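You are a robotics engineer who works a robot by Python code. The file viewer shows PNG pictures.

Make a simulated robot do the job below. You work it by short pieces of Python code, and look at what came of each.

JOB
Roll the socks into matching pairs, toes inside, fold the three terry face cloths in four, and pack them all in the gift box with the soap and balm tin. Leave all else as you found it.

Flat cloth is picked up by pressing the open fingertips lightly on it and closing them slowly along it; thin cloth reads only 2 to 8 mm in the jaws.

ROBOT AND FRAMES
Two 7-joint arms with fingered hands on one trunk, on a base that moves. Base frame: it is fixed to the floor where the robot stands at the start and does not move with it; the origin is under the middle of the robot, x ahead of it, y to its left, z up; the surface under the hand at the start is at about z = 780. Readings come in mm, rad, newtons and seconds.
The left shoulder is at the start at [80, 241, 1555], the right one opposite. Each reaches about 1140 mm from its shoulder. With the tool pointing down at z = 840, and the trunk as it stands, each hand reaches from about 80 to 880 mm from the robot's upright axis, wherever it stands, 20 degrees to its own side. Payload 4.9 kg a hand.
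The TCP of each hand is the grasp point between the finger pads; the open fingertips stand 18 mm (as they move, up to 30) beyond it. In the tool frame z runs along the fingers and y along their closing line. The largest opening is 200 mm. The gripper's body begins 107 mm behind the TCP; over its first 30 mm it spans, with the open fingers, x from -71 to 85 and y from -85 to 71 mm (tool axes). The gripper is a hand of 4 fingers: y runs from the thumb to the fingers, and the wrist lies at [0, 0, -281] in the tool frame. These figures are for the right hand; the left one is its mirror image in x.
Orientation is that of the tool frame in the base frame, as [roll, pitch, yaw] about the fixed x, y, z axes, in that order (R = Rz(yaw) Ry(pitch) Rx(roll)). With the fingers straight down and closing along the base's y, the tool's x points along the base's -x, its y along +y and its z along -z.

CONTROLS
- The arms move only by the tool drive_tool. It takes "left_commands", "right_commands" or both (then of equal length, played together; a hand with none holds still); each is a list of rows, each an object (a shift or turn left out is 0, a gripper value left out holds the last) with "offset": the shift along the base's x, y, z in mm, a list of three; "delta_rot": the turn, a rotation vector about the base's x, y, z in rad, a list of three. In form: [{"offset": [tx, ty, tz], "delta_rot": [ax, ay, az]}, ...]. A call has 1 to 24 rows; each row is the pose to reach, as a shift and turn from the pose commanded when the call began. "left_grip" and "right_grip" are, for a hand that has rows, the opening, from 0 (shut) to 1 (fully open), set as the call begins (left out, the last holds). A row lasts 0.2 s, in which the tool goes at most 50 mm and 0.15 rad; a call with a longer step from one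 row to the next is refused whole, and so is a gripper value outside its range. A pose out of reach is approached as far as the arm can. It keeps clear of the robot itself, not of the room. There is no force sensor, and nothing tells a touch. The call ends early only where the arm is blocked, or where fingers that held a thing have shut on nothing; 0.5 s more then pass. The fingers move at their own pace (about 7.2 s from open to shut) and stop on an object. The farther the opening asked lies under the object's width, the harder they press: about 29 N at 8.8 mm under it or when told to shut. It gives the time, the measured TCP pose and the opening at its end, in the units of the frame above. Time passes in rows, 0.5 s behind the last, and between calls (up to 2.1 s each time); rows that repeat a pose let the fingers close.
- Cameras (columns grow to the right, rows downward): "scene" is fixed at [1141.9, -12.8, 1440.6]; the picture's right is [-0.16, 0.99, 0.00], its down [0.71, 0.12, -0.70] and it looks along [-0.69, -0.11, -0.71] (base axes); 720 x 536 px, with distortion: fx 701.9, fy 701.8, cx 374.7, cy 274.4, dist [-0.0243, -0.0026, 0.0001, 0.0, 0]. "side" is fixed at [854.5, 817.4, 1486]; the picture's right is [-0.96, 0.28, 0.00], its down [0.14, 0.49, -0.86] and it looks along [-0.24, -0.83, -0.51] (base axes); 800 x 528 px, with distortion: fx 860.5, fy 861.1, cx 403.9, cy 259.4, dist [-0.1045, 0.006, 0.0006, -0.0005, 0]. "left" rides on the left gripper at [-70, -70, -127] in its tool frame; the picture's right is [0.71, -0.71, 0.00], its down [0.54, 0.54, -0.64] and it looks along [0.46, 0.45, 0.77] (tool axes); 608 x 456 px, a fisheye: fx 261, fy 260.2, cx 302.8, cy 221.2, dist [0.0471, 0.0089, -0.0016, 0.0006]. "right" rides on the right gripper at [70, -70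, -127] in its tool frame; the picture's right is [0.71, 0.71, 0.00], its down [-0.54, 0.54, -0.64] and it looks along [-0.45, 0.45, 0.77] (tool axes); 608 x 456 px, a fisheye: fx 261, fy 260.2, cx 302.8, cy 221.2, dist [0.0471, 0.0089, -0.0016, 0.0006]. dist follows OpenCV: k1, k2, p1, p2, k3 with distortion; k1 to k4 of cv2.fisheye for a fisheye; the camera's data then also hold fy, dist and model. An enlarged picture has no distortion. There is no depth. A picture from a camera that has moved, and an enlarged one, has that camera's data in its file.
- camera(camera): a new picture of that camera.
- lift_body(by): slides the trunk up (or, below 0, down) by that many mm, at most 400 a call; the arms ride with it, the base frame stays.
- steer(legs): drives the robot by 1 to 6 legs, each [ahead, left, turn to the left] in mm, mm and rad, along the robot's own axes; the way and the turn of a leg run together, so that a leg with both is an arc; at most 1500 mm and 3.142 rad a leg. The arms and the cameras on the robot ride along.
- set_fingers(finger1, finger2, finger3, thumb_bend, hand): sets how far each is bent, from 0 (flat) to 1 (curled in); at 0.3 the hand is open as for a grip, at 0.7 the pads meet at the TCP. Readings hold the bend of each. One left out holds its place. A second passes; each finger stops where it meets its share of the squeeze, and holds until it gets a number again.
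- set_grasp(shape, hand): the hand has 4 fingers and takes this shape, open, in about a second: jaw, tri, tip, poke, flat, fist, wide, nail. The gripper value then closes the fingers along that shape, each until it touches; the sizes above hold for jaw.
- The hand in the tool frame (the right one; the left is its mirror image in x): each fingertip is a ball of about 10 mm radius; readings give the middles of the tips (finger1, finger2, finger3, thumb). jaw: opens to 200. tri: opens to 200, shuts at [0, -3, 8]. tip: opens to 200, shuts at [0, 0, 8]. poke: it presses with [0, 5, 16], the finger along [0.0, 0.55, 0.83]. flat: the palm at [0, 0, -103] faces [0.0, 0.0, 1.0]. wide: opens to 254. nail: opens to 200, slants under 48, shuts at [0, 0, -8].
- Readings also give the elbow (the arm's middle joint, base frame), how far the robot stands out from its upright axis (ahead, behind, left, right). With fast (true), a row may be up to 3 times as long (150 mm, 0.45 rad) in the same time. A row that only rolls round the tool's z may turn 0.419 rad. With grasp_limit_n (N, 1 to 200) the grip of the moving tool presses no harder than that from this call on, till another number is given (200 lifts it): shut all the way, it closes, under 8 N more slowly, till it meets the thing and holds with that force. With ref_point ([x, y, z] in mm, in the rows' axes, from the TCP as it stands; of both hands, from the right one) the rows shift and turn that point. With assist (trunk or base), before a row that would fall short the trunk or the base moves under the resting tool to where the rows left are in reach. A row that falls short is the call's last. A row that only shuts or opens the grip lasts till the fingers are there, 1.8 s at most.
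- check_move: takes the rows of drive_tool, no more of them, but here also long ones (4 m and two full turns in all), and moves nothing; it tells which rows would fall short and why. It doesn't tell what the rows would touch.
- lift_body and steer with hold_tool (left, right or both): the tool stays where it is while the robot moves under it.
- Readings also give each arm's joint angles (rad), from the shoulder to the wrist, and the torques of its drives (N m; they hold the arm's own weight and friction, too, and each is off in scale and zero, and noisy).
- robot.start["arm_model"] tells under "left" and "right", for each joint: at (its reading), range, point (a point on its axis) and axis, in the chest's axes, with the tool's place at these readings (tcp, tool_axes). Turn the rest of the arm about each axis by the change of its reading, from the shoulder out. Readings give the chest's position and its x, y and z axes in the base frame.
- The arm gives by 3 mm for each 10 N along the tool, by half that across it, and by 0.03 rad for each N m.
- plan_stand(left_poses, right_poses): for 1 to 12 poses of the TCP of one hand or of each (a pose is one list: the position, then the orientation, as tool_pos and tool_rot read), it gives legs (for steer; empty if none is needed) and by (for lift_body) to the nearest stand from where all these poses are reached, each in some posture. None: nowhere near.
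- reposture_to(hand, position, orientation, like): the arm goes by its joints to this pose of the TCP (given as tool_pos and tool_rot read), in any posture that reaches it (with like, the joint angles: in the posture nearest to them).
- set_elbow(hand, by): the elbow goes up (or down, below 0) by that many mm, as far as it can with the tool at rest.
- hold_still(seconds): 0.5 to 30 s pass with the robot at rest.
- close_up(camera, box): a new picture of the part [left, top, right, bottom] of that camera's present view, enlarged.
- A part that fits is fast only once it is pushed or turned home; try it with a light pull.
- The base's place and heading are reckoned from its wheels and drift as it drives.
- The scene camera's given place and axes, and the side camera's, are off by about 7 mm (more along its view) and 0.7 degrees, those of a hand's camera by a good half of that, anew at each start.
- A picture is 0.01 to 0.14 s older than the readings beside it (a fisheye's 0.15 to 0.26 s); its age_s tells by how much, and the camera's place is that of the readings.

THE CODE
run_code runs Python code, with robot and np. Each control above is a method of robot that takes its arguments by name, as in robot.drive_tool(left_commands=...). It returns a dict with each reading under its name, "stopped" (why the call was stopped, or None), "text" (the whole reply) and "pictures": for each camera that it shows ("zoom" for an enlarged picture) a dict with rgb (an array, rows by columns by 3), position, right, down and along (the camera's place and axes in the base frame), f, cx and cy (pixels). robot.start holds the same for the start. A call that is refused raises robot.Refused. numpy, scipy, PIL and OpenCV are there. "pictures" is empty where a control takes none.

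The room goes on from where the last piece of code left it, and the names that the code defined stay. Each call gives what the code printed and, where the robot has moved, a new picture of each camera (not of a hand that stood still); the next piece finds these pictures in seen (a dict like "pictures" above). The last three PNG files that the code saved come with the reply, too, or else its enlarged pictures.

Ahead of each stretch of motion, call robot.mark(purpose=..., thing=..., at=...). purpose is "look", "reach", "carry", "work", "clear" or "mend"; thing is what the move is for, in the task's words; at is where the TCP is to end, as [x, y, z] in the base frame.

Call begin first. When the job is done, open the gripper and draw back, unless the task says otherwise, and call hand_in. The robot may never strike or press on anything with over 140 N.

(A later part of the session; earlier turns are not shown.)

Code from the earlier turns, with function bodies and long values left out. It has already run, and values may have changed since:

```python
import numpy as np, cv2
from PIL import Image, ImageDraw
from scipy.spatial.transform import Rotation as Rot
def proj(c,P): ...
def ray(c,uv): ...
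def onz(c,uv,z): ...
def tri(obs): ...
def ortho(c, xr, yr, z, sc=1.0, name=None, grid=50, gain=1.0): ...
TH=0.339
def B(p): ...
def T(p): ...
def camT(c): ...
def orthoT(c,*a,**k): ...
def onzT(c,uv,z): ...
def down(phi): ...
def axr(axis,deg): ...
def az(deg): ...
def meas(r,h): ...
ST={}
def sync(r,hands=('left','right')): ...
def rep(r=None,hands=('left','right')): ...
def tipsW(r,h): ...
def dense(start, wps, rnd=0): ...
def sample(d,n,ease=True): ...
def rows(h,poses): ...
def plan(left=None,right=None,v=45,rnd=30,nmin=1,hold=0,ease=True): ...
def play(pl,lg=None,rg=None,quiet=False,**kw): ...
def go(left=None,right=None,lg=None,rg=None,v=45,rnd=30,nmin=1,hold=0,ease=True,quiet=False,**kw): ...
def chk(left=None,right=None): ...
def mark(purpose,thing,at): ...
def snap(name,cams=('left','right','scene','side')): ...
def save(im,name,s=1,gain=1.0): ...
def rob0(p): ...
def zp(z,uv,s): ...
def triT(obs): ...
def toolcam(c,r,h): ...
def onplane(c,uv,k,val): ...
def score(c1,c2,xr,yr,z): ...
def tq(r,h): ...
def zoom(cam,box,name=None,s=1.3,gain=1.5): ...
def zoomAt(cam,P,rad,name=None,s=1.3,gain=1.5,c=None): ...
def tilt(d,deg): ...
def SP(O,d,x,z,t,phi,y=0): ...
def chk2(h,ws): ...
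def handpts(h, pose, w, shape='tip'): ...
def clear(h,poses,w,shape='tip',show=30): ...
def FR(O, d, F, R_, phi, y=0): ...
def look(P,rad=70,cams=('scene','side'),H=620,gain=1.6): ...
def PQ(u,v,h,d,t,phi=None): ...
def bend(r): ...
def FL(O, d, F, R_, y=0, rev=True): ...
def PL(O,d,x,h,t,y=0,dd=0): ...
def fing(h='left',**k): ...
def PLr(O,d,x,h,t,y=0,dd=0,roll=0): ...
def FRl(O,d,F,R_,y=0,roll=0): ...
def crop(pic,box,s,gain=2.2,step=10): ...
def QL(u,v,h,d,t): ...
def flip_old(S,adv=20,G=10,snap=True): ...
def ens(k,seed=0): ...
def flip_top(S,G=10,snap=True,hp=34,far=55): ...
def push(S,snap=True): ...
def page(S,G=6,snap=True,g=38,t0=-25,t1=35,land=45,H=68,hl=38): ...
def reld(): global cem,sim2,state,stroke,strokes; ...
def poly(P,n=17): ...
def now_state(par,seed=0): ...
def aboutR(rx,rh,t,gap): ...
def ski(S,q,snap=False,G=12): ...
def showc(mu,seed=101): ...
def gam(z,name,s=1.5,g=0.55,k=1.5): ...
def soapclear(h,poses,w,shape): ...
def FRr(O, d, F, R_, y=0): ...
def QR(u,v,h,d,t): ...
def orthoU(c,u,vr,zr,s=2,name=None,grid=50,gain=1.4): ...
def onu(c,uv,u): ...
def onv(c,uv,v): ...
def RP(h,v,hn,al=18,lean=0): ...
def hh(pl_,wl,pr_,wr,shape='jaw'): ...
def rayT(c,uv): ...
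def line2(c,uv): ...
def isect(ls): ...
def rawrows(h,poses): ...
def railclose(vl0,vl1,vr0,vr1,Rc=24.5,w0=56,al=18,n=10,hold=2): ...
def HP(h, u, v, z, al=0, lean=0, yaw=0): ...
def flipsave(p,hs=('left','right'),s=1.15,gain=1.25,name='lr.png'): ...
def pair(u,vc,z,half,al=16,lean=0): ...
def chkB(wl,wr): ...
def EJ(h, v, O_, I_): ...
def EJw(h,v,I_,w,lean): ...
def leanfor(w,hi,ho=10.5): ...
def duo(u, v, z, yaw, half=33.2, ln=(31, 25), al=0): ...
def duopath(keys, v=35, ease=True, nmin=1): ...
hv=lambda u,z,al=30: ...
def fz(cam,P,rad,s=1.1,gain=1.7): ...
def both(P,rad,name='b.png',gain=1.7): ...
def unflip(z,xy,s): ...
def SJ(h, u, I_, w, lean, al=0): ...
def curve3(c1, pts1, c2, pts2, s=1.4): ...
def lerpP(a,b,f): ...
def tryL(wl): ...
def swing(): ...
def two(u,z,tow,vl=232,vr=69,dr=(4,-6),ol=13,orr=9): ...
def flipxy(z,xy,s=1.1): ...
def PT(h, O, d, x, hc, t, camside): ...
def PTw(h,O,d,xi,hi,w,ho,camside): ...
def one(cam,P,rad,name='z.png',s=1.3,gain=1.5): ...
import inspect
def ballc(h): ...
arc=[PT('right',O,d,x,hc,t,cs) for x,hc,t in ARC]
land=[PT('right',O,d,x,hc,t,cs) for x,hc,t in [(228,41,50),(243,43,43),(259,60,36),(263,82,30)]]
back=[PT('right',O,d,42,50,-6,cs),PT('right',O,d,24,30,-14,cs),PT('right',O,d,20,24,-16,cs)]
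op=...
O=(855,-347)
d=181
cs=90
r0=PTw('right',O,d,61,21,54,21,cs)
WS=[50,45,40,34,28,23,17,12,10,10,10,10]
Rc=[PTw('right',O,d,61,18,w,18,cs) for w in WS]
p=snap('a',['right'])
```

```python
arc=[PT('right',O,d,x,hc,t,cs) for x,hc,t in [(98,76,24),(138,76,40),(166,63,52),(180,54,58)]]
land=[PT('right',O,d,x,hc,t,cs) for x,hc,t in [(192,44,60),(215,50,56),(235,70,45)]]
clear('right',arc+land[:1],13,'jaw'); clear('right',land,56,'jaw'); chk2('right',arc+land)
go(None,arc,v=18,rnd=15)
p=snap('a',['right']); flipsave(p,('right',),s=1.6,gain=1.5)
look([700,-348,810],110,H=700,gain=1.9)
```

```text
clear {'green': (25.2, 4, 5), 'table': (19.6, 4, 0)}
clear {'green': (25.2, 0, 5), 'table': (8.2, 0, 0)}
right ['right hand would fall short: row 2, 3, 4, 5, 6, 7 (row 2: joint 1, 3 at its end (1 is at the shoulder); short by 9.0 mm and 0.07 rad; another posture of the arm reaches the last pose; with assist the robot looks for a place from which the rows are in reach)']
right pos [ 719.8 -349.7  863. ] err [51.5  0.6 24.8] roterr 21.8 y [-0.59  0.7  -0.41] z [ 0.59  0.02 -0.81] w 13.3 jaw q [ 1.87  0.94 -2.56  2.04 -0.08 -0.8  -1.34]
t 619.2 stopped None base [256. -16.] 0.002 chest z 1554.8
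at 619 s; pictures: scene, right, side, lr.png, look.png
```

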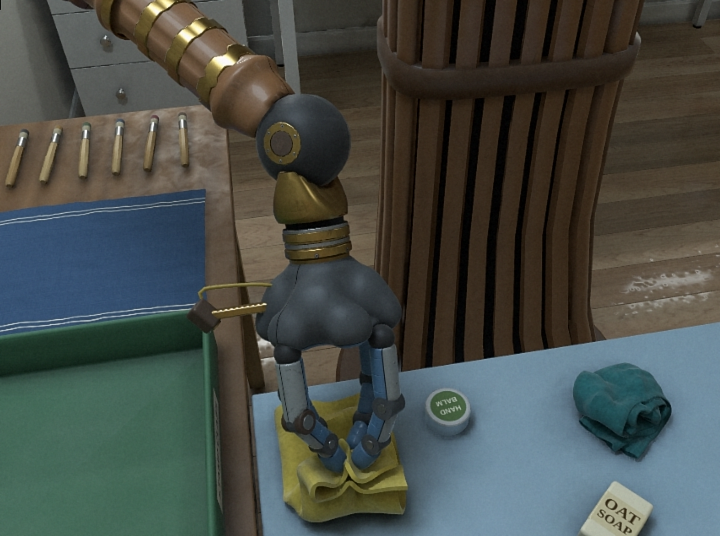

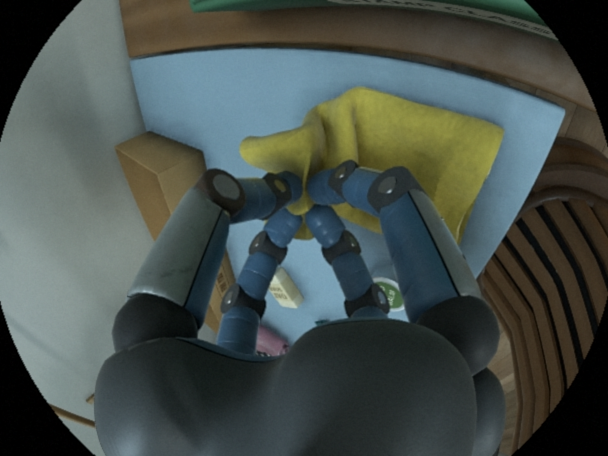

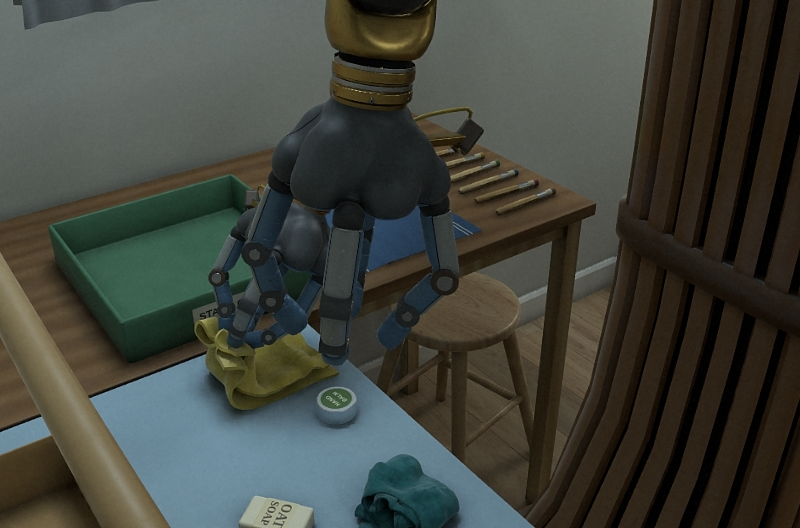

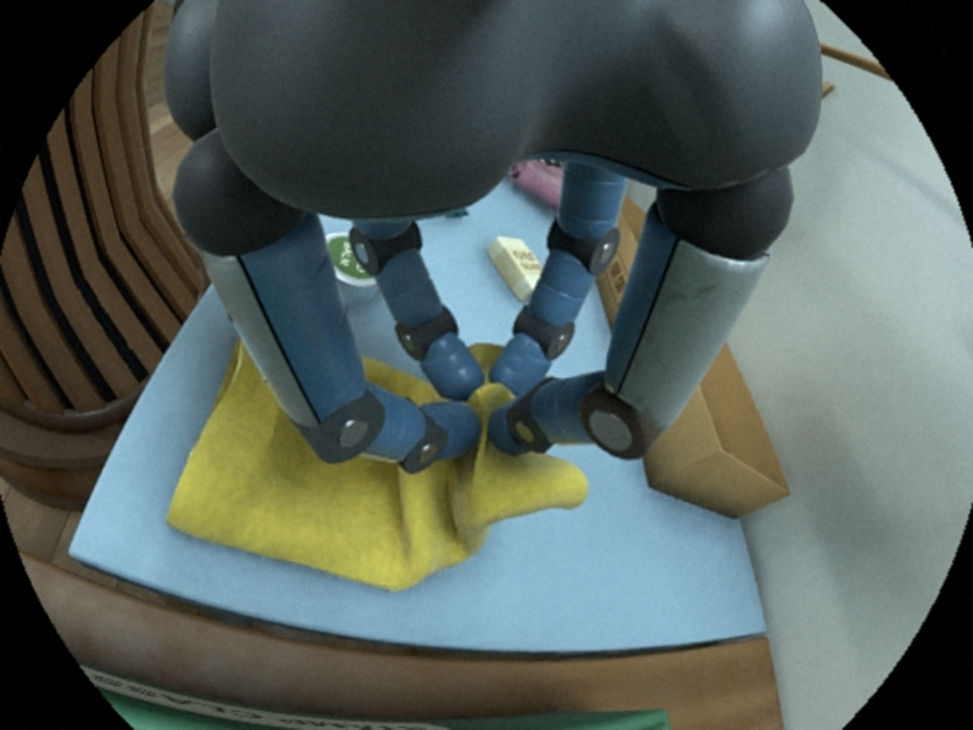

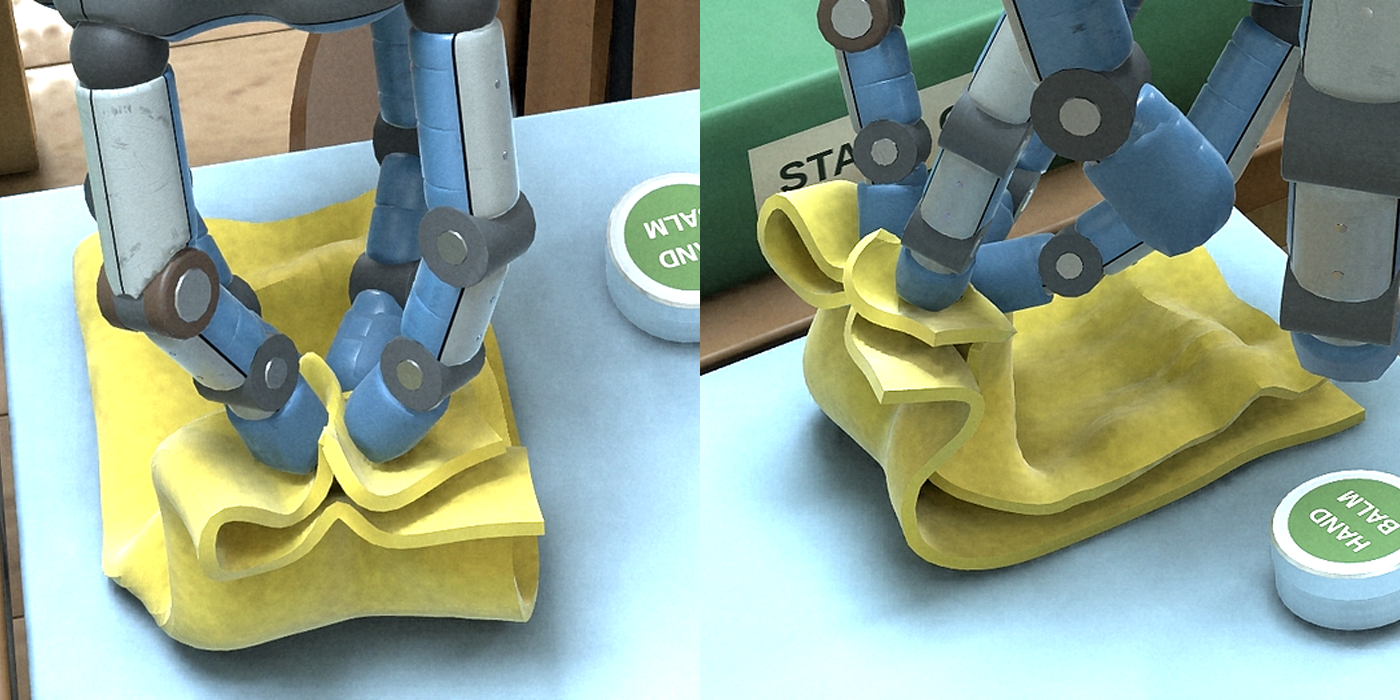

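```python
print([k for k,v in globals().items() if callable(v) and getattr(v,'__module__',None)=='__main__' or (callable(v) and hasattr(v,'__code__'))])
am=robot.start['arm_model']['right']
print({k:(v if k!='joints' else None) for k,v in am.items()} if isinstance(am,dict) else am)
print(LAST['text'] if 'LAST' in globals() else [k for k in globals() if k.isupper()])
```

```text
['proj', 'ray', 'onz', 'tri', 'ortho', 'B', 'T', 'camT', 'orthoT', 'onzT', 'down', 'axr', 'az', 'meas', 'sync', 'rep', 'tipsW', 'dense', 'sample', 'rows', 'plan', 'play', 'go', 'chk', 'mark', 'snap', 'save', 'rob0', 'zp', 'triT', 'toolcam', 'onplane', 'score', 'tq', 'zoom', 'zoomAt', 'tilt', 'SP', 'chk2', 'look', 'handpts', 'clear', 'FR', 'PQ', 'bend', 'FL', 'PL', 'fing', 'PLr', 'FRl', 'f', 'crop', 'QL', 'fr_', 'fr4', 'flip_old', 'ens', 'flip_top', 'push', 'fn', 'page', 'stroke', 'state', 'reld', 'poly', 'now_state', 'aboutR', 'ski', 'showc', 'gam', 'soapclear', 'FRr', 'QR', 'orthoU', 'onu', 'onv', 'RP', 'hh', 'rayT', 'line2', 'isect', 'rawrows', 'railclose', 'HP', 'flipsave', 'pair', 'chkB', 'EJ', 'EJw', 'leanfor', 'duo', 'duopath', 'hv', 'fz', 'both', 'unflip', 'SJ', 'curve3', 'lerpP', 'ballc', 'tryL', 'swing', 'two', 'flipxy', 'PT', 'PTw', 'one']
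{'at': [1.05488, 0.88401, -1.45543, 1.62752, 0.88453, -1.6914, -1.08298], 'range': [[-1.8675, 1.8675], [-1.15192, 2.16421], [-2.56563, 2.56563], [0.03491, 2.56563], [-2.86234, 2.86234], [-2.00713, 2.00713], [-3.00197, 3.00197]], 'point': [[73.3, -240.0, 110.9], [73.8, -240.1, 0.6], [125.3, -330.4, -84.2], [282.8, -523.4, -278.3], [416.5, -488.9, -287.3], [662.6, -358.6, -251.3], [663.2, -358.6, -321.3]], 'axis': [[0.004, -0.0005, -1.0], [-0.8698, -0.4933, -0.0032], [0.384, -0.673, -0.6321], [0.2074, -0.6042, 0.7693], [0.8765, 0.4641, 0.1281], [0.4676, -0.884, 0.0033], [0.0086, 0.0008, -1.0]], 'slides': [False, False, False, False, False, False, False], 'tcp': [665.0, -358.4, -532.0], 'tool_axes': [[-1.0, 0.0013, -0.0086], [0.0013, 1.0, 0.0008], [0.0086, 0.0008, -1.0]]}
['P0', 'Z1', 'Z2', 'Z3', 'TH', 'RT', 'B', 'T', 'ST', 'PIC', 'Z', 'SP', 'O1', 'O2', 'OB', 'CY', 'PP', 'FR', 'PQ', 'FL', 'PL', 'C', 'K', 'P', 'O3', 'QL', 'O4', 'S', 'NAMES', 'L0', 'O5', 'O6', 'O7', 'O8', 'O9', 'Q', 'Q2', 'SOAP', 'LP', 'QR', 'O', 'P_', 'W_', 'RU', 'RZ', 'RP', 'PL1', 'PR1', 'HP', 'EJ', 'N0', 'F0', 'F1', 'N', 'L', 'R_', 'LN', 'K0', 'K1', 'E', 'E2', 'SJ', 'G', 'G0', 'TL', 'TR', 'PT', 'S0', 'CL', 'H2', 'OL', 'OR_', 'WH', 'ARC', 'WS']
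at 619 s; pictures: none, as the robot has not moved
```

```python
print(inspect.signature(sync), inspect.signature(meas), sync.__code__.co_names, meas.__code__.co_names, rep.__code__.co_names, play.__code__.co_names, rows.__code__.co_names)
print(ST.keys())
r=robot.camera(camera='scene'); print(r['text']); print([k for k in r.keys()])
```

```text
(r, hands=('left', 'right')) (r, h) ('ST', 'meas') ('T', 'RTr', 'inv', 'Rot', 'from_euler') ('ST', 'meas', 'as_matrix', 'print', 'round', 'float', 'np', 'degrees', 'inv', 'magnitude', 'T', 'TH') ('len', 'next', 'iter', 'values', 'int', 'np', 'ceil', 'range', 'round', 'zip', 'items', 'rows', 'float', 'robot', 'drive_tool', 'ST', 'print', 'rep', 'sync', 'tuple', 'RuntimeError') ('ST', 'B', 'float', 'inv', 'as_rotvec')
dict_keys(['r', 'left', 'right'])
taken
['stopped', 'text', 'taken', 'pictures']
at 619 s; pictures: none, as the robot has not moved
```

```python
r=ST['r']; print(r['text'])
print(ST['right'][0], meas(r,'right')[0])
print([k for k in r.keys()])
```

```text
time: 619.2
left_tool_pos: [733.3, 259.4, 1098.5]
left_tool_rot: [3.014, -0.127, 1.218]
left_gripper_width: 54.7
left_shape: jaw
left_bend: [0.59, 0.59, 0.59, 0.59]
left_fingertips: [[-37.4, -0.3, 7.8], [0.5, 37.7, 7.9], [38.6, 0.9, 7.9], [-0.1, -37.9, 8.7]]
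left_joint angles: [0.403, 1.634, -2.066, 2.145, 1.152, -1.183, 1.157]
left_joint torques: [-2.99, 25.82, 12.08, 2.34, 0.09, -0.22, 0.31]
left_elbow: [596.0, 598.0, 1563.0]
right_tool_pos: [795.1, -90.4, 863.0]
right_tool_rot: [-2.667, 0.433, -1.89]
right_gripper_width: 13.3
right_shape: jaw
right_bend: [0.68, 0.69, 0.67, 0.68]
right_fingertips: [[16.6, 0.5, 6.8], [0.6, 14.5, 7.1], [-17.5, 0.7, 9.5], [-0.3, -14.3, 8.6]]
right_joint angles: [1.866, 0.939, -2.562, 2.042, -0.075, -0.803, -1.337]
right_joint torques: [-1.5, 13.69, 6.61, 14.85, -0.62, 0.46, 0.02]
right_elbow: [440.0, -471.0, 1263.0]
right hand out of reach, approached as far as the arm can: row 10 (row 10: joint 1, 3 at its end (1 is at the shoulder); short by 3.0 mm and 0.017 rad)
right joints allow a turn about the tool's z of: [4.189, -1.745]
trunk travel left (down, up): [-573.0, 267.0]
robot x, y, heading: [247.1, 70.2, 0.341]
stands out: [590.0, 300.0, 460.0, 670.0]
chest position: [250.5, 68.4, 1554.8]
chest axes: [[0.9429, 0.3331, -0.0023], [-0.3331, 0.9429, 0.0009], [0.0025, -0.0001, 1.0]]
[ 668.2440634  -350.259837    838.23935411] [ 719.78702226 -349.66099665  863.        ]
['stopped', 'text', 'time', 'left_tool_pos', 'left_tool_rot', 'left_gripper_width', 'left_shape', 'left_bend', 'left_fingertips', 'left_joint angles', 'left_joint torques', 'left_elbow', 'right_tool_pos', 'right_tool_rot', 'right_gripper_width', 'right_shape', 'right_bend', 'right_fingertips', 'right_joint angles', 'right_joint torques', 'right_elbow', 'right hand out of reach, approached as far as the arm can', "right joints allow a turn about the tool's z of", 'trunk travel left (down, up)', 'robot x, y, heading', 'stands out', 'chest position', 'chest axes', 'pictures']
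at 619 s; pictures: none, as the robot has not moved
```

```python
from scipy.optimize import least_squares
sync(r,('right',))
def FK(h,q,r=None,dz=0):
    r=r or ST['r']; am=robot.start['arm_model'][h]; pts=np.array(am['point']); ax=np.array(am['axis']); dq=np.array(q)-np.array(am['at'])
    Rm=np.eye(3); t=np.zeros(3); J=[]
    for i in range(7):
        J.append(Rm@pts[i]+t)
        Ri=Rot.from_rotvec(ax[i]/np.linalg.norm(ax[i])*dq[i]).as_matrix(); t=t+Rm@(pts[i]-Ri@pts[i]); Rm=Rm@Ri
    P=Rm@np.array(am['tcp'])+t; Rt=Rm@np.array(am['tool_axes']).T
    A=np.array(r['chest axes']).T; c=np.array(r['chest position'])+[0,0,dz]
    return T(A@P+c), Rot.from_euler('z',-TH)*Rot.from_matrix(A@Rt), np.array([T(A@j+c) for j in J])
q0=np.array(r['right_joint angles']); P,Rr,J=FK('right',q0); print(P,J.round(0),np.degrees((Rr*ST['right'][1].inv()).magnitude()))
def IK(h,pose,q0,ez=None,dz=0):
    rg=np.array(robot.start['arm_model'][h]['range'])
    def f(q):
        P,Rr,J=FK(h,q,dz=dz); e=list(P-pose[0])+list(300*(Rr*pose[1].inv()).as_rotvec())+list(0.3*(q-q0))
        if ez is not None: e.append(0.1*(J[3][2]-ez))
        return e
    s=least_squares(f,np.clip(q0,rg[:,0]+1e-3,rg[:,1]-1e-3),bounds=(rg[:,0],rg[:,1])); P,Rr,J=FK(h,s.x,dz=dz)
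    return s.x,round(float(np.linalg.norm(s.fun[:6])),1),J[3].round(0)
for nm,ps in [('now',ST['right']),('land',land[0]),('rel',land[1])]:
    q=q0.copy()
    for ez in (1263,1300,1350,1400,1450):
        q,e,el=IK('right',ps,q,ez); print(nm,ez,q.round(2),e,el)
    q=q0.copy()
    for ez in (1230,1200,1170):
        q,e,el=IK('right',ps,q,ez); print(nm,ez,q.round(2),e,el)
```

```text
[ 716.58371632 -348.71298626  865.37360848] [[ 333. -259. 1665.]
 [ 333. -259. 1555.]
 [ 302. -362. 1476.]
 [ 256. -591. 1263.]
 [ 353. -530. 1184.]
 [ 550. -353. 1091.]
 [ 591. -352. 1035.]] 0.3162474298559876
now 1263 [ 1.85  0.94 -2.55  2.03 -0.07 -0.81 -1.33] 0.0 [ 263. -593. 1263.]
now 1300 [ 1.73  1.   -2.57  2.03 -0.11 -0.82 -1.17] 0.6 [ 297. -615. 1284.]
now 1350 [ 1.71  1.02 -2.57  2.03 -0.11 -0.82 -1.14] 2.1 [ 307. -620. 1290.]
now 1400 [ 1.68  1.03 -2.57  2.03 -0.11 -0.82 -1.11] 3.5 [ 315. -624. 1294.]
now 1450 [ 1.66  1.04 -2.57  2.03 -0.11 -0.82 -1.09] 4.7 [ 321. -627. 1298.]
now 1230 [ 1.87  0.93 -2.55  2.03 -0.06 -0.81 -1.36] 0.3 [ 257. -588. 1259.]
now 1200 [ 1.87  0.93 -2.55  2.03 -0.06 -0.81 -1.36] 0.6 [ 257. -588. 1259.]
now 1170 [ 1.87  0.93 -2.55  2.03 -0.06 -0.81 -1.36] 0.9 [ 257. -587. 1258.]
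land 1263 [ 1.87  0.94 -2.57  1.84 -0.38 -0.43 -1.08] 121.5 [ 255. -592. 1264.]
land 1300 [ 1.87  0.95 -2.57  1.84 -0.38 -0.43 -1.08] 121.5 [ 255. -593. 1265.]
land 1350 [ 1.87  0.95 -2.57  1.84 -0.38 -0.42 -1.08] 121.5 [ 255. -593. 1265.]
land 1400 [ 1.87  0.95 -2.57  1.84 -0.38 -0.42 -1.08] 121.5 [ 255. -593. 1266.]
land 1450 [ 1.87  0.95 -2.57  1.84 -0.37 -0.42 -1.08] 121.5 [ 255. -594. 1266.]
land 1230 [ 1.87  0.94 -2.57  1.84 -0.38 -0.43 -1.08] 121.5 [ 255. -592. 1264.]
land 1200 [ 1.87  0.94 -2.57  1.84 -0.38 -0.43 -1.08] 121.5 [ 255. -592. 1264.]
land 1170 [ 1.87  0.94 -2.57  1.84 -0.38 -0.43 -1.08] 121.5 [ 255. -592. 1264.]
rel 1263 [ 1.87  0.99 -2.57  1.93 -0.15 -0.52 -1.25] 125.8 [ 251. -606. 1281.]
rel 1300 [ 1.87  0.99 -2.57  1.93 -0.15 -0.52 -1.25] 125.8 [ 251. -606. 1282.]
rel 1350 [ 1.87  1.   -2.57  1.93 -0.15 -0.52 -1.25] 125.8 [ 251. -606. 1282.]
rel 1400 [ 1.87  1.   -2.57  1.93 -0.15 -0.52 -1.25] 125.8 [ 251. -606. 1283.]
rel 1450 [ 1.87  1.   -2.57  1.93 -0.15 -0.52 -1.26] 125.8 [ 251. -607. 1283.]
rel 1230 [ 1.87  0.99 -2.57  1.93 -0.15 -0.52 -1.25] 125.8 [ 251. -605. 1281.]
rel 1200 [ 1.87  0.99 -2.57  1.93 -0.15 -0.52 -1.25] 125.8 [ 251. -605. 1281.]
rel 1170 [ 1.87  0.99 -2.57  1.93 -0.15 -0.52 -1.25] 125.8 [ 251. -605. 1280.]
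at 619 s; pictures: none, as the robot has not moved
```

```python
for dz in (80,160,240):
    for t_ in (45,60):
        q=q0.copy()
        for ps in [ST['right'],PT('right',O,d,166,63,t_-8,cs),PT('right',O,d,192,44,t_,cs)]:
            q,e,el=IK('right',ps,q,None,dz); q,e,el=IK('right',ps,q,None,dz)
        print(dz,t_,q.round(2),e,el)
for t_ in (20,30):
    q,e,el=IK('right',PT('right',O,d,192,44,t_,cs),q0); print(0,t_,q.round(2),e,el)
# other branches
rng=np.random.default_rng(0); rg_=np.array(am['range']); sols=[]
for i in range(40):
    q=rng.uniform(rg_[:,0],rg_[:,1])
    for k in range(3): q,e,el=IK('right',land[0],q)
    if e<1: sols.append((q.round(2),el))
for s_ in sols[:20]: print(s_)
```

```text
80 45 [ 1.87  0.83 -2.57  1.69 -0.08 -0.5  -1.38] 81.2 [ 266. -557. 1306.]
80 60 [ 1.87  0.75 -2.57  1.41 -1.46 -0.21 -0.1 ] 120.3 [ 274. -531. 1283.]
160 45 [ 1.87  0.66 -2.57  1.33 -0.43 -0.26 -1.13] 73.8 [ 283. -500. 1340.]
160 60 [ 1.87  0.35 -2.57  0.57 -2.45 -0.84  0.78] 76.1 [ 320. -379. 1282.]
240 45 [ 1.87  0.44 -2.57  0.87 -1.96 -0.29  0.32] 40.0 [ 309. -418. 1376.]
240 60 [ 1.87  0.28 -2.57  0.48 -2.4  -0.79  0.73] 15.7 [ 329. -352. 1356.]
0 20 [ 1.73  0.99 -2.54  2.04  0.23 -0.97 -1.4 ] 0.0 [ 299. -612. 1280.]
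0 30 [ 1.87  0.95 -2.57  2.02  0.11 -0.86 -1.46] 23.5 [ 255. -593. 1266.]
(array([ 0.42, -0.66,  0.12,  1.8 , -1.8 ,  0.51, -0.74]), array([ 109., -164., 1177.]))
(array([-1.19, -0.94,  0.24,  1.8 ,  1.88,  0.72,  2.82]), array([ 217., -576., 1259.]))
(array([ 0.53, -0.66,  0.09,  1.8 , -1.83,  0.59, -0.77]), array([ 125., -140., 1175.]))
(array([ 0.78, -0.65,  0.03,  1.8 , -1.89,  0.74, -0.85]), array([ 165.,  -93., 1173.]))
(array([-0.32, -0.76,  0.26,  1.8 ,  2.86,  0.02,  1.27]), array([  71., -356., 1203.]))
(array([-0.04, -0.72,  0.22,  1.8 , -1.75,  0.2 , -0.55]), array([  71., -277., 1190.]))
(array([-0.3 , -0.76,  0.26,  1.8 , -2.86,  0.02,  0.71]), array([  71., -352., 1203.]))
(array([ 0.99, -0.65, -0.03,  1.8 ,  1.2 , -0.87,  2.23]), array([ 206.,  -60., 1173.]))
(array([ 0.82, -0.65,  0.02,  1.8 ,  1.24, -0.76,  2.28]), array([ 172.,  -86., 1173.]))
(array([-1.53, -1.  ,  0.18,  1.8 , -1.13, -1.01, -0.18]), array([ 327., -614., 1281.]))
(array([ 1.37, -0.67, -0.13,  1.8 ,  1.09, -1.1 ,  2.11]), array([ 290.,  -18., 1178.]))
(array([-0.32, -0.76,  0.26,  1.8 ,  2.84,  0.02,  1.29]), array([  71., -357., 1203.]))
(array([-0.31, -0.76,  0.26,  1.8 ,  0.04, -0.02, -2.19]), array([  71., -354., 1203.]))
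(array([ 1.87, -0.73, -0.23,  1.8 ,  0.9 , -1.39,  1.91]), array([ 420.,   -7., 1194.]))
(array([ 0.75, -0.65,  0.04,  1.8 , -1.88,  0.72, -0.84]), array([ 160.,  -98., 1173.]))
(array([-0.3 , -0.76,  0.26,  1.8 , -2.86,  0.02,  0.71]), array([  71., -352., 1203.]))
(array([ 1.35, -0.66, -0.12,  1.8 ,  1.1 , -1.08,  2.12]), array([ 284.,  -20., 1178.]))
(array([ 1.65, -0.69, -0.19,  1.8 ,  0.99, -1.26,  2.01]), array([ 361.,   -5., 1186.]))
(array([-0.29, -0.76,  0.26,  1.8 ,  0.69, -0.03, -2.85]), array([  70., -347., 1202.]))
at 619 s; pictures: none, as the robot has not moved
```

```python
mark('work','yellow face cloth',land[0][0])
r=robot.steer(legs=[[-140,0,0]],hold_tool='right'); ST['r']=r; sync(r); print(r['stopped']); rep()
arc=[PT('right',O,d,x,hc,t,cs) for x,hc,t in [(150,72,45),(170,61,54),(180,54,58)]]
chk2('right',arc+land)
```

```text
None
left pos [ 642.3    1.1 1098.5] err [0. 0. 0.] roterr 0.0 y [ 0.75 -0.64  0.13] z [ 0.18  0.02 -0.98] w 54.7 jaw q [ 0.4   1.63 -2.07  2.15  1.15 -1.18  1.16]
right pos [ 725.2 -348.8  862.9] err [0. 0. 0.] roterr 0.0 y [-0.59  0.7  -0.41] z [ 0.59  0.02 -0.81] w 13.3 jaw q [ 1.54  0.86 -2.24  1.83  0.14 -0.82 -1.41]
t 623.1 stopped None base [119. -18.] 0.002 chest z 1555.3
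right ['right hand would fall short: row 4, 5, 6 (row 4: joint 1, 3 at its end (1 is at the shoulder); short by 18.0 mm and 0.035 rad; another posture of the arm reaches the last pose; with assist the robot looks for a place from which the rows are in reach)']
at 623 s; pictures: scene, right, left, side
```

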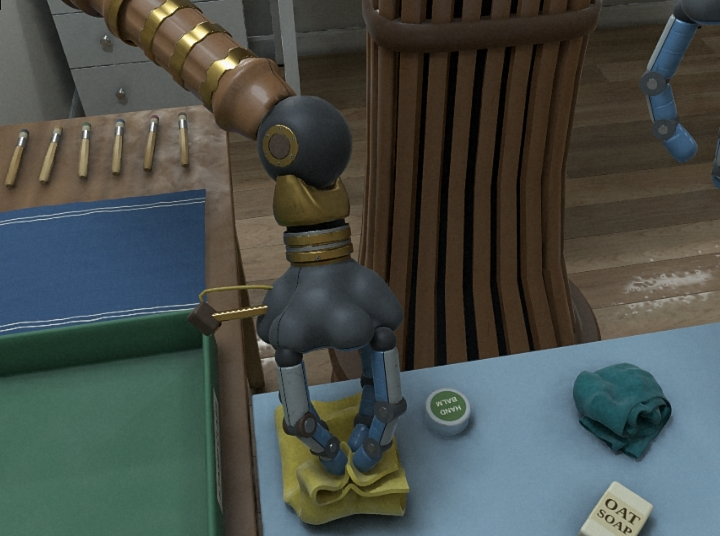

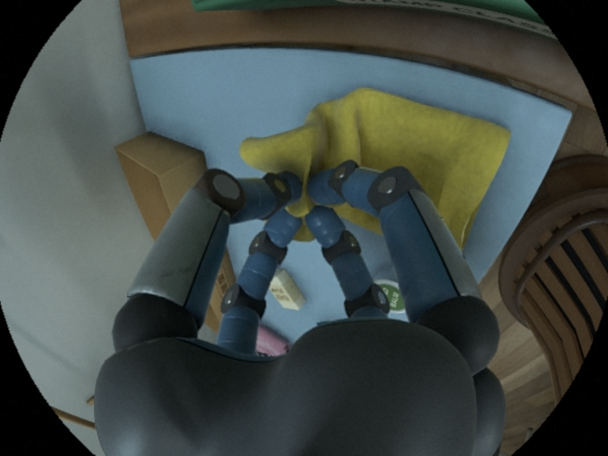

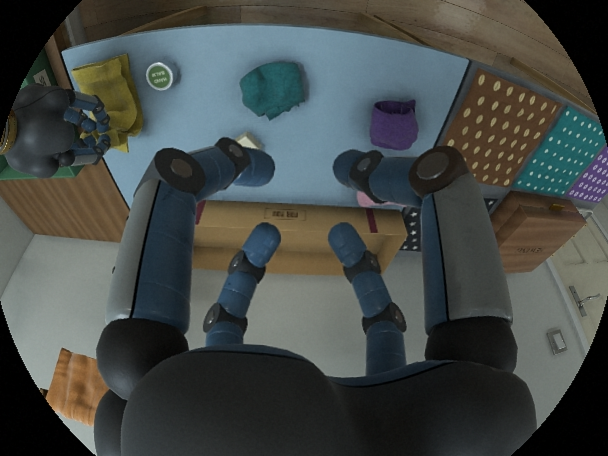

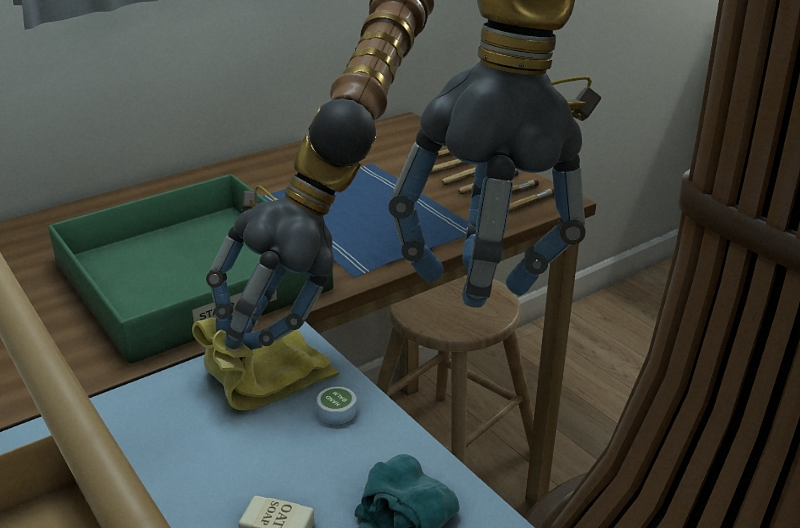

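```python
arc=[PT('right',O,d,x,hc,t,cs) for x,hc,t in [(152,72,44),(172,61,50),(182,53,53)]]
land=[PT('right',O,d,x,hc,t,cs) for x,hc,t in [(192,44,53),(212,48,47),(230,66,40)]]
chk2('right',arc+land)
go(None,arc,v=16,rnd=15)
p=snap('a',['right']); flipsave(p,('right',),s=1.6,gain=1.5)
look([690,-348,805],100,H=700,gain=1.9)
```

```text
right ['every row is in reach']
right pos [ 666.8 -350.3  837.9] err [0.1 0.  0.1] roterr 0.1 y [-0.44  0.7  -0.57] z [ 0.8   0.01 -0.6 ] w 13.2 jaw q [ 1.87  0.79 -2.54  1.78 -0.58 -0.55 -1.  ]
t 624.8 stopped None base [119. -18.] 0.002 chest z 1555.7
at 625 s; pictures: scene, right, side, lr.png, look.png
```

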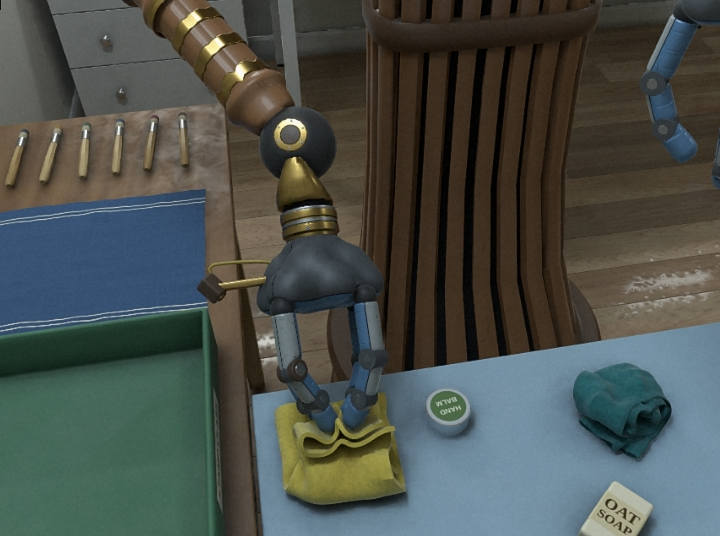

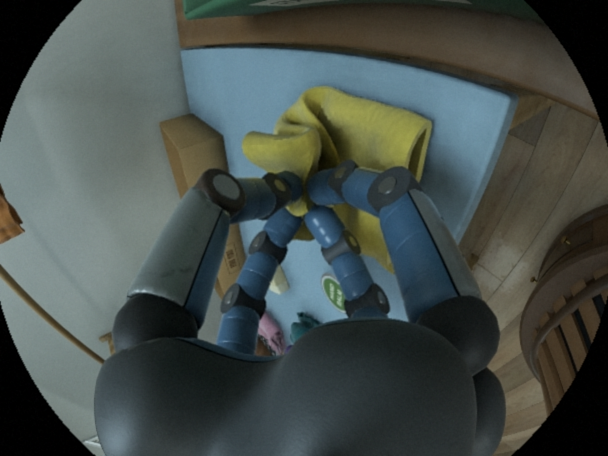

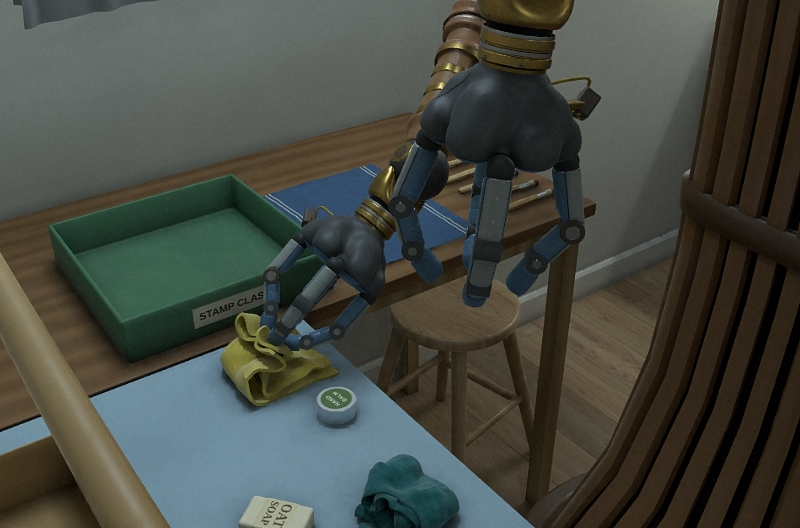

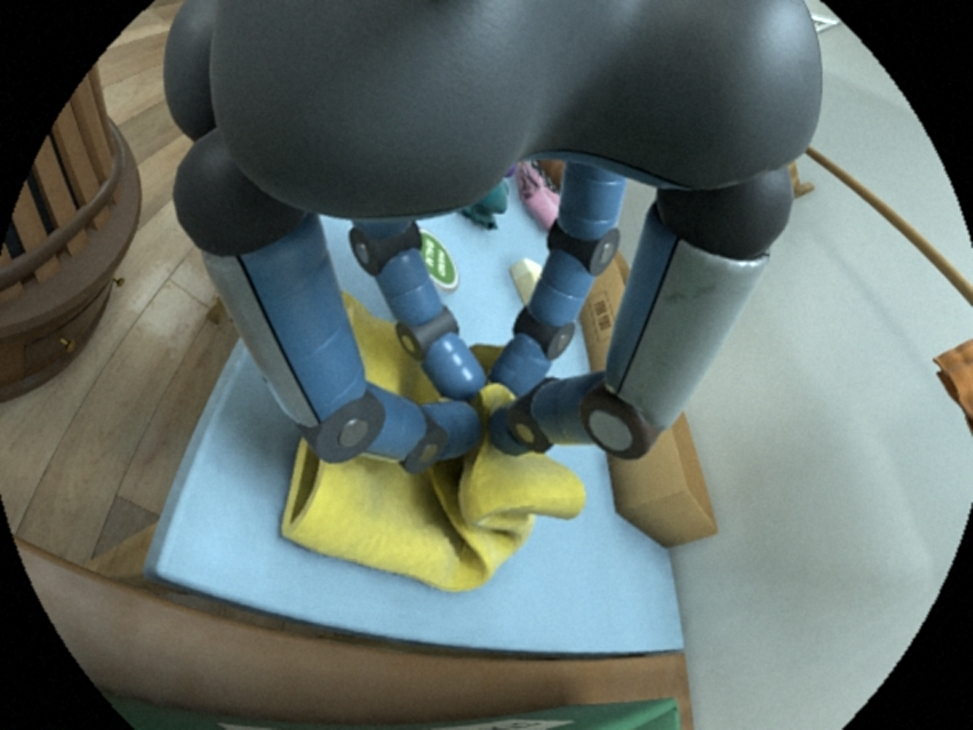

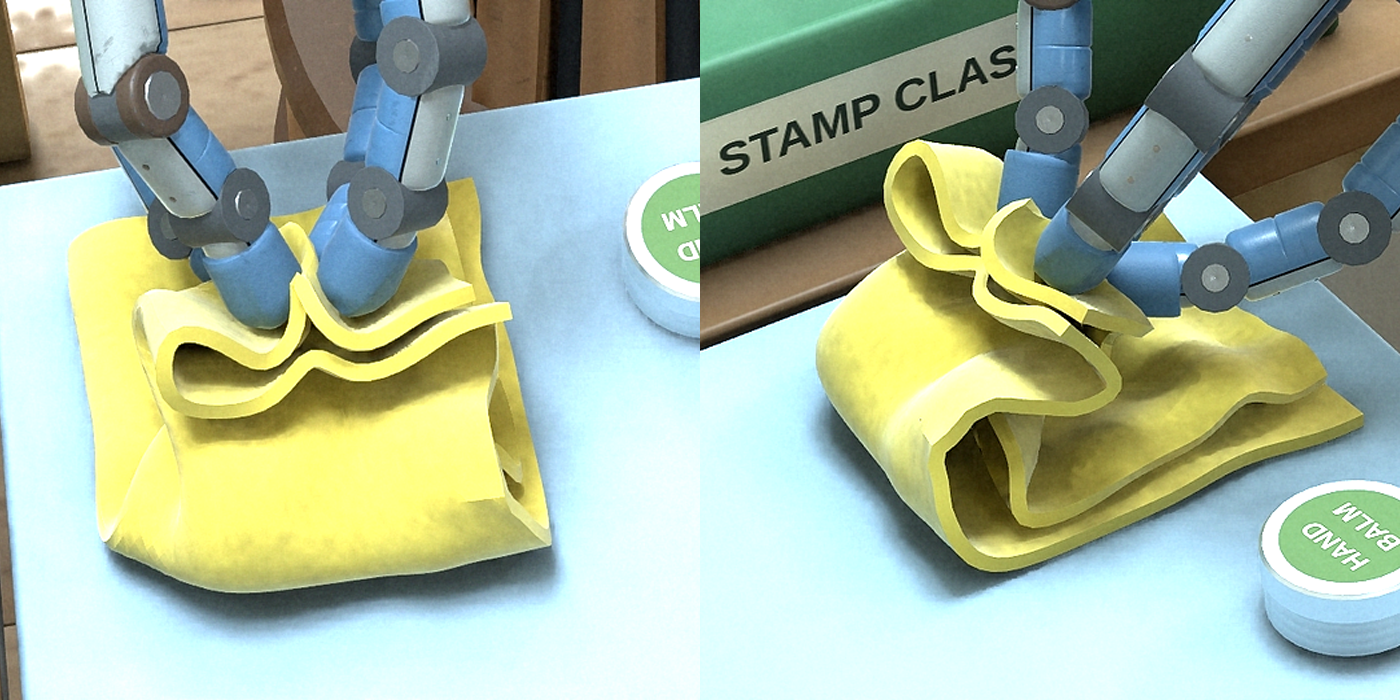

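```python
ld=[PT('right',O,d,x,hc,t,cs) for x,hc,t in [(187,50,53),(192,47,52),(196,45,51)]]
rl=[PT('right',O,d,x,hc,t,cs) for x,hc,t in [(197,45,51),(199,45,50),(203,46,49),(209,47,47),(217,50,45),(226,56,42),(235,66,38),(241,82,32),(243,100,26)]]
chk2('right',ld+rl)
play({'right':ld},quiet=True)
mark('clear','yellow face cloth',rl[-1][0])
play({'right':rl},rg=0.22)
p=snap('a',['right']); flipsave(p,('right',),s=1.6,gain=1.5)
look([690,-348,805],100,H=700,gain=1.9)
```

```text
right ['every row is in reach']
right pos [ 608.5 -350.7  886.9] err [-0.   0.6 -0.3] roterr 0.2 y [-0.65  0.7  -0.31] z [ 0.44  0.01 -0.9 ] w 44.9 jaw q [ 1.5   1.12 -2.44  2.08  0.22 -0.95 -1.16]
t 628.8 stopped None base [119. -18.] 0.002 chest z 1554.6
at 629 s; pictures: scene, right, side, lr.png, look.png
```

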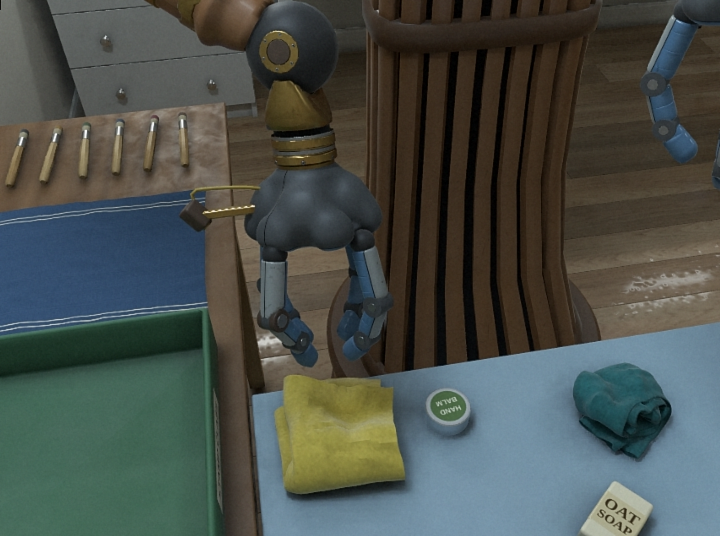

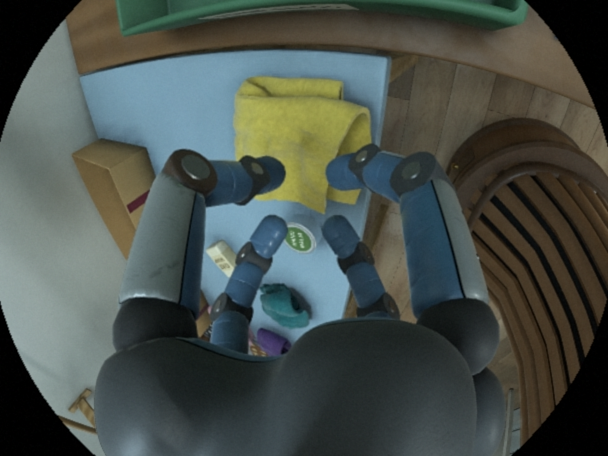

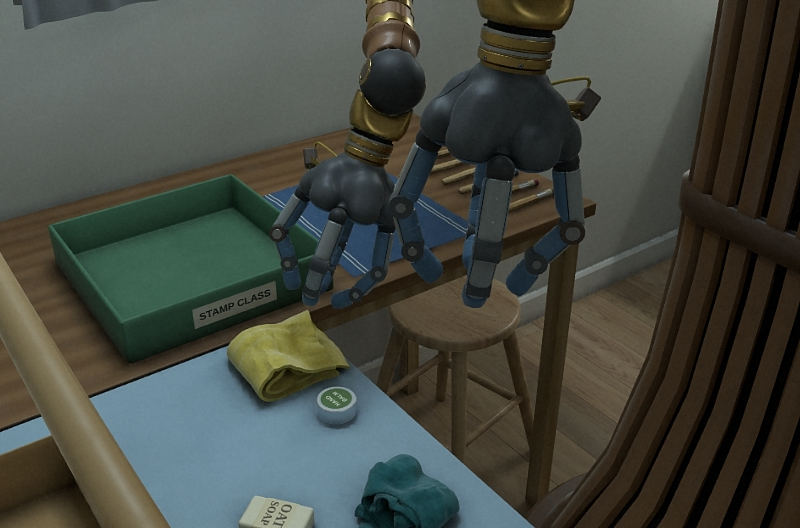

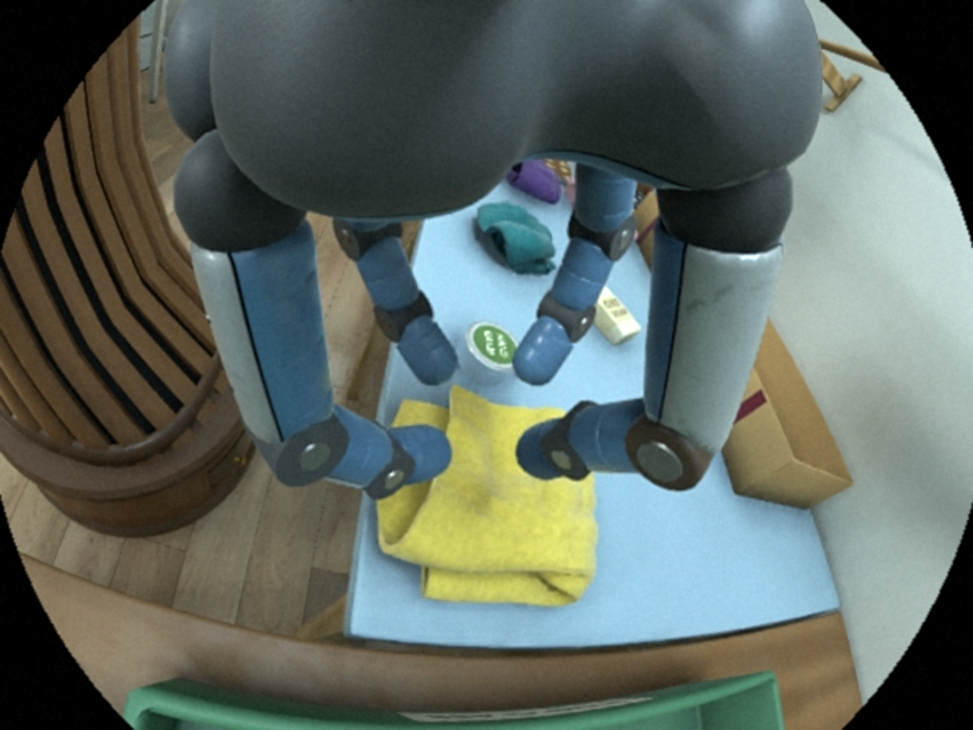

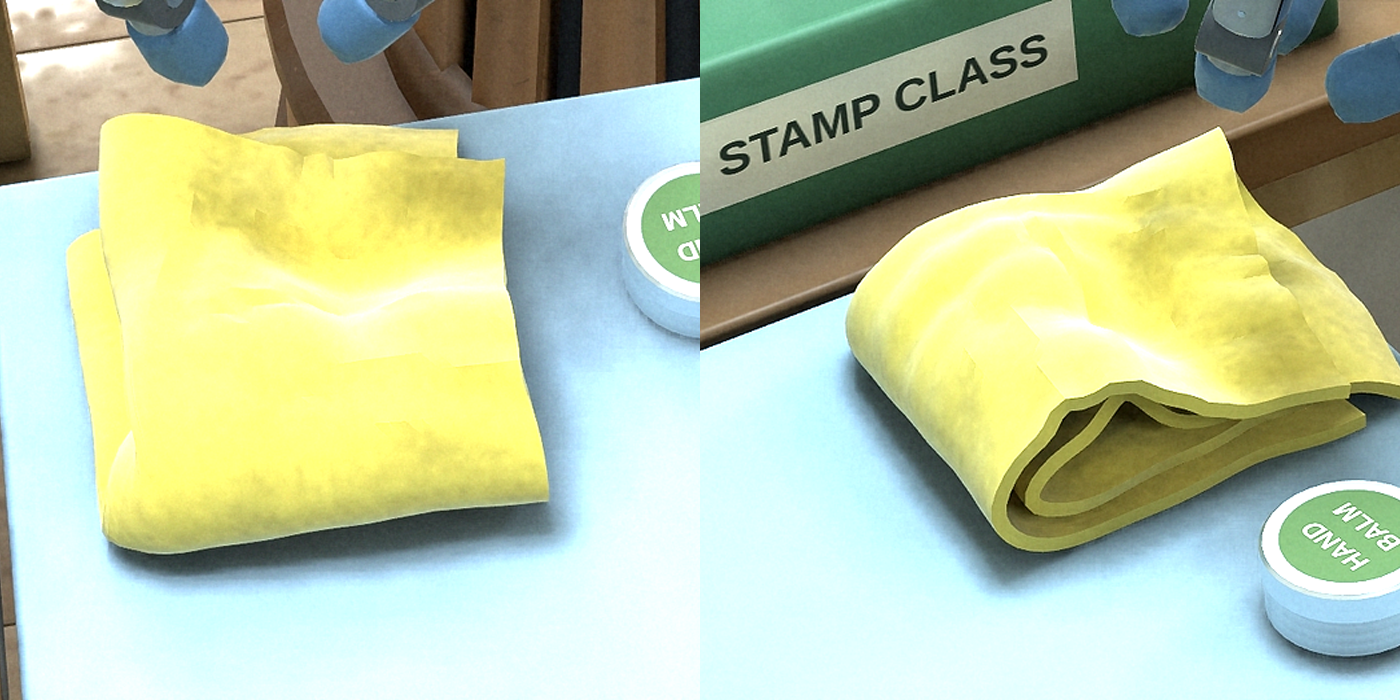

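```python
p=snap('a',['right','left','scene','side'])
a=orthoT(p['right'],(570,780),(-440,-260),803,3,None,25,1.6); b=orthoT(p['left'],(570,780),(-440,-260),803,3,None,25,1.6); c=orthoT(p['scene'],(570,780),(-440,-260),803,3,None,25,1.6)
Image.fromarray(np.concatenate([a,b,c],1)).save('o.png')
one('right',[660,-350,800],100,'z1.png',gain=1.6); one('left',[660,-350,800],110,'z2.png',gain=1.6);
```

```text
at 629 s; pictures: o.png, z1.png, z2.png
```

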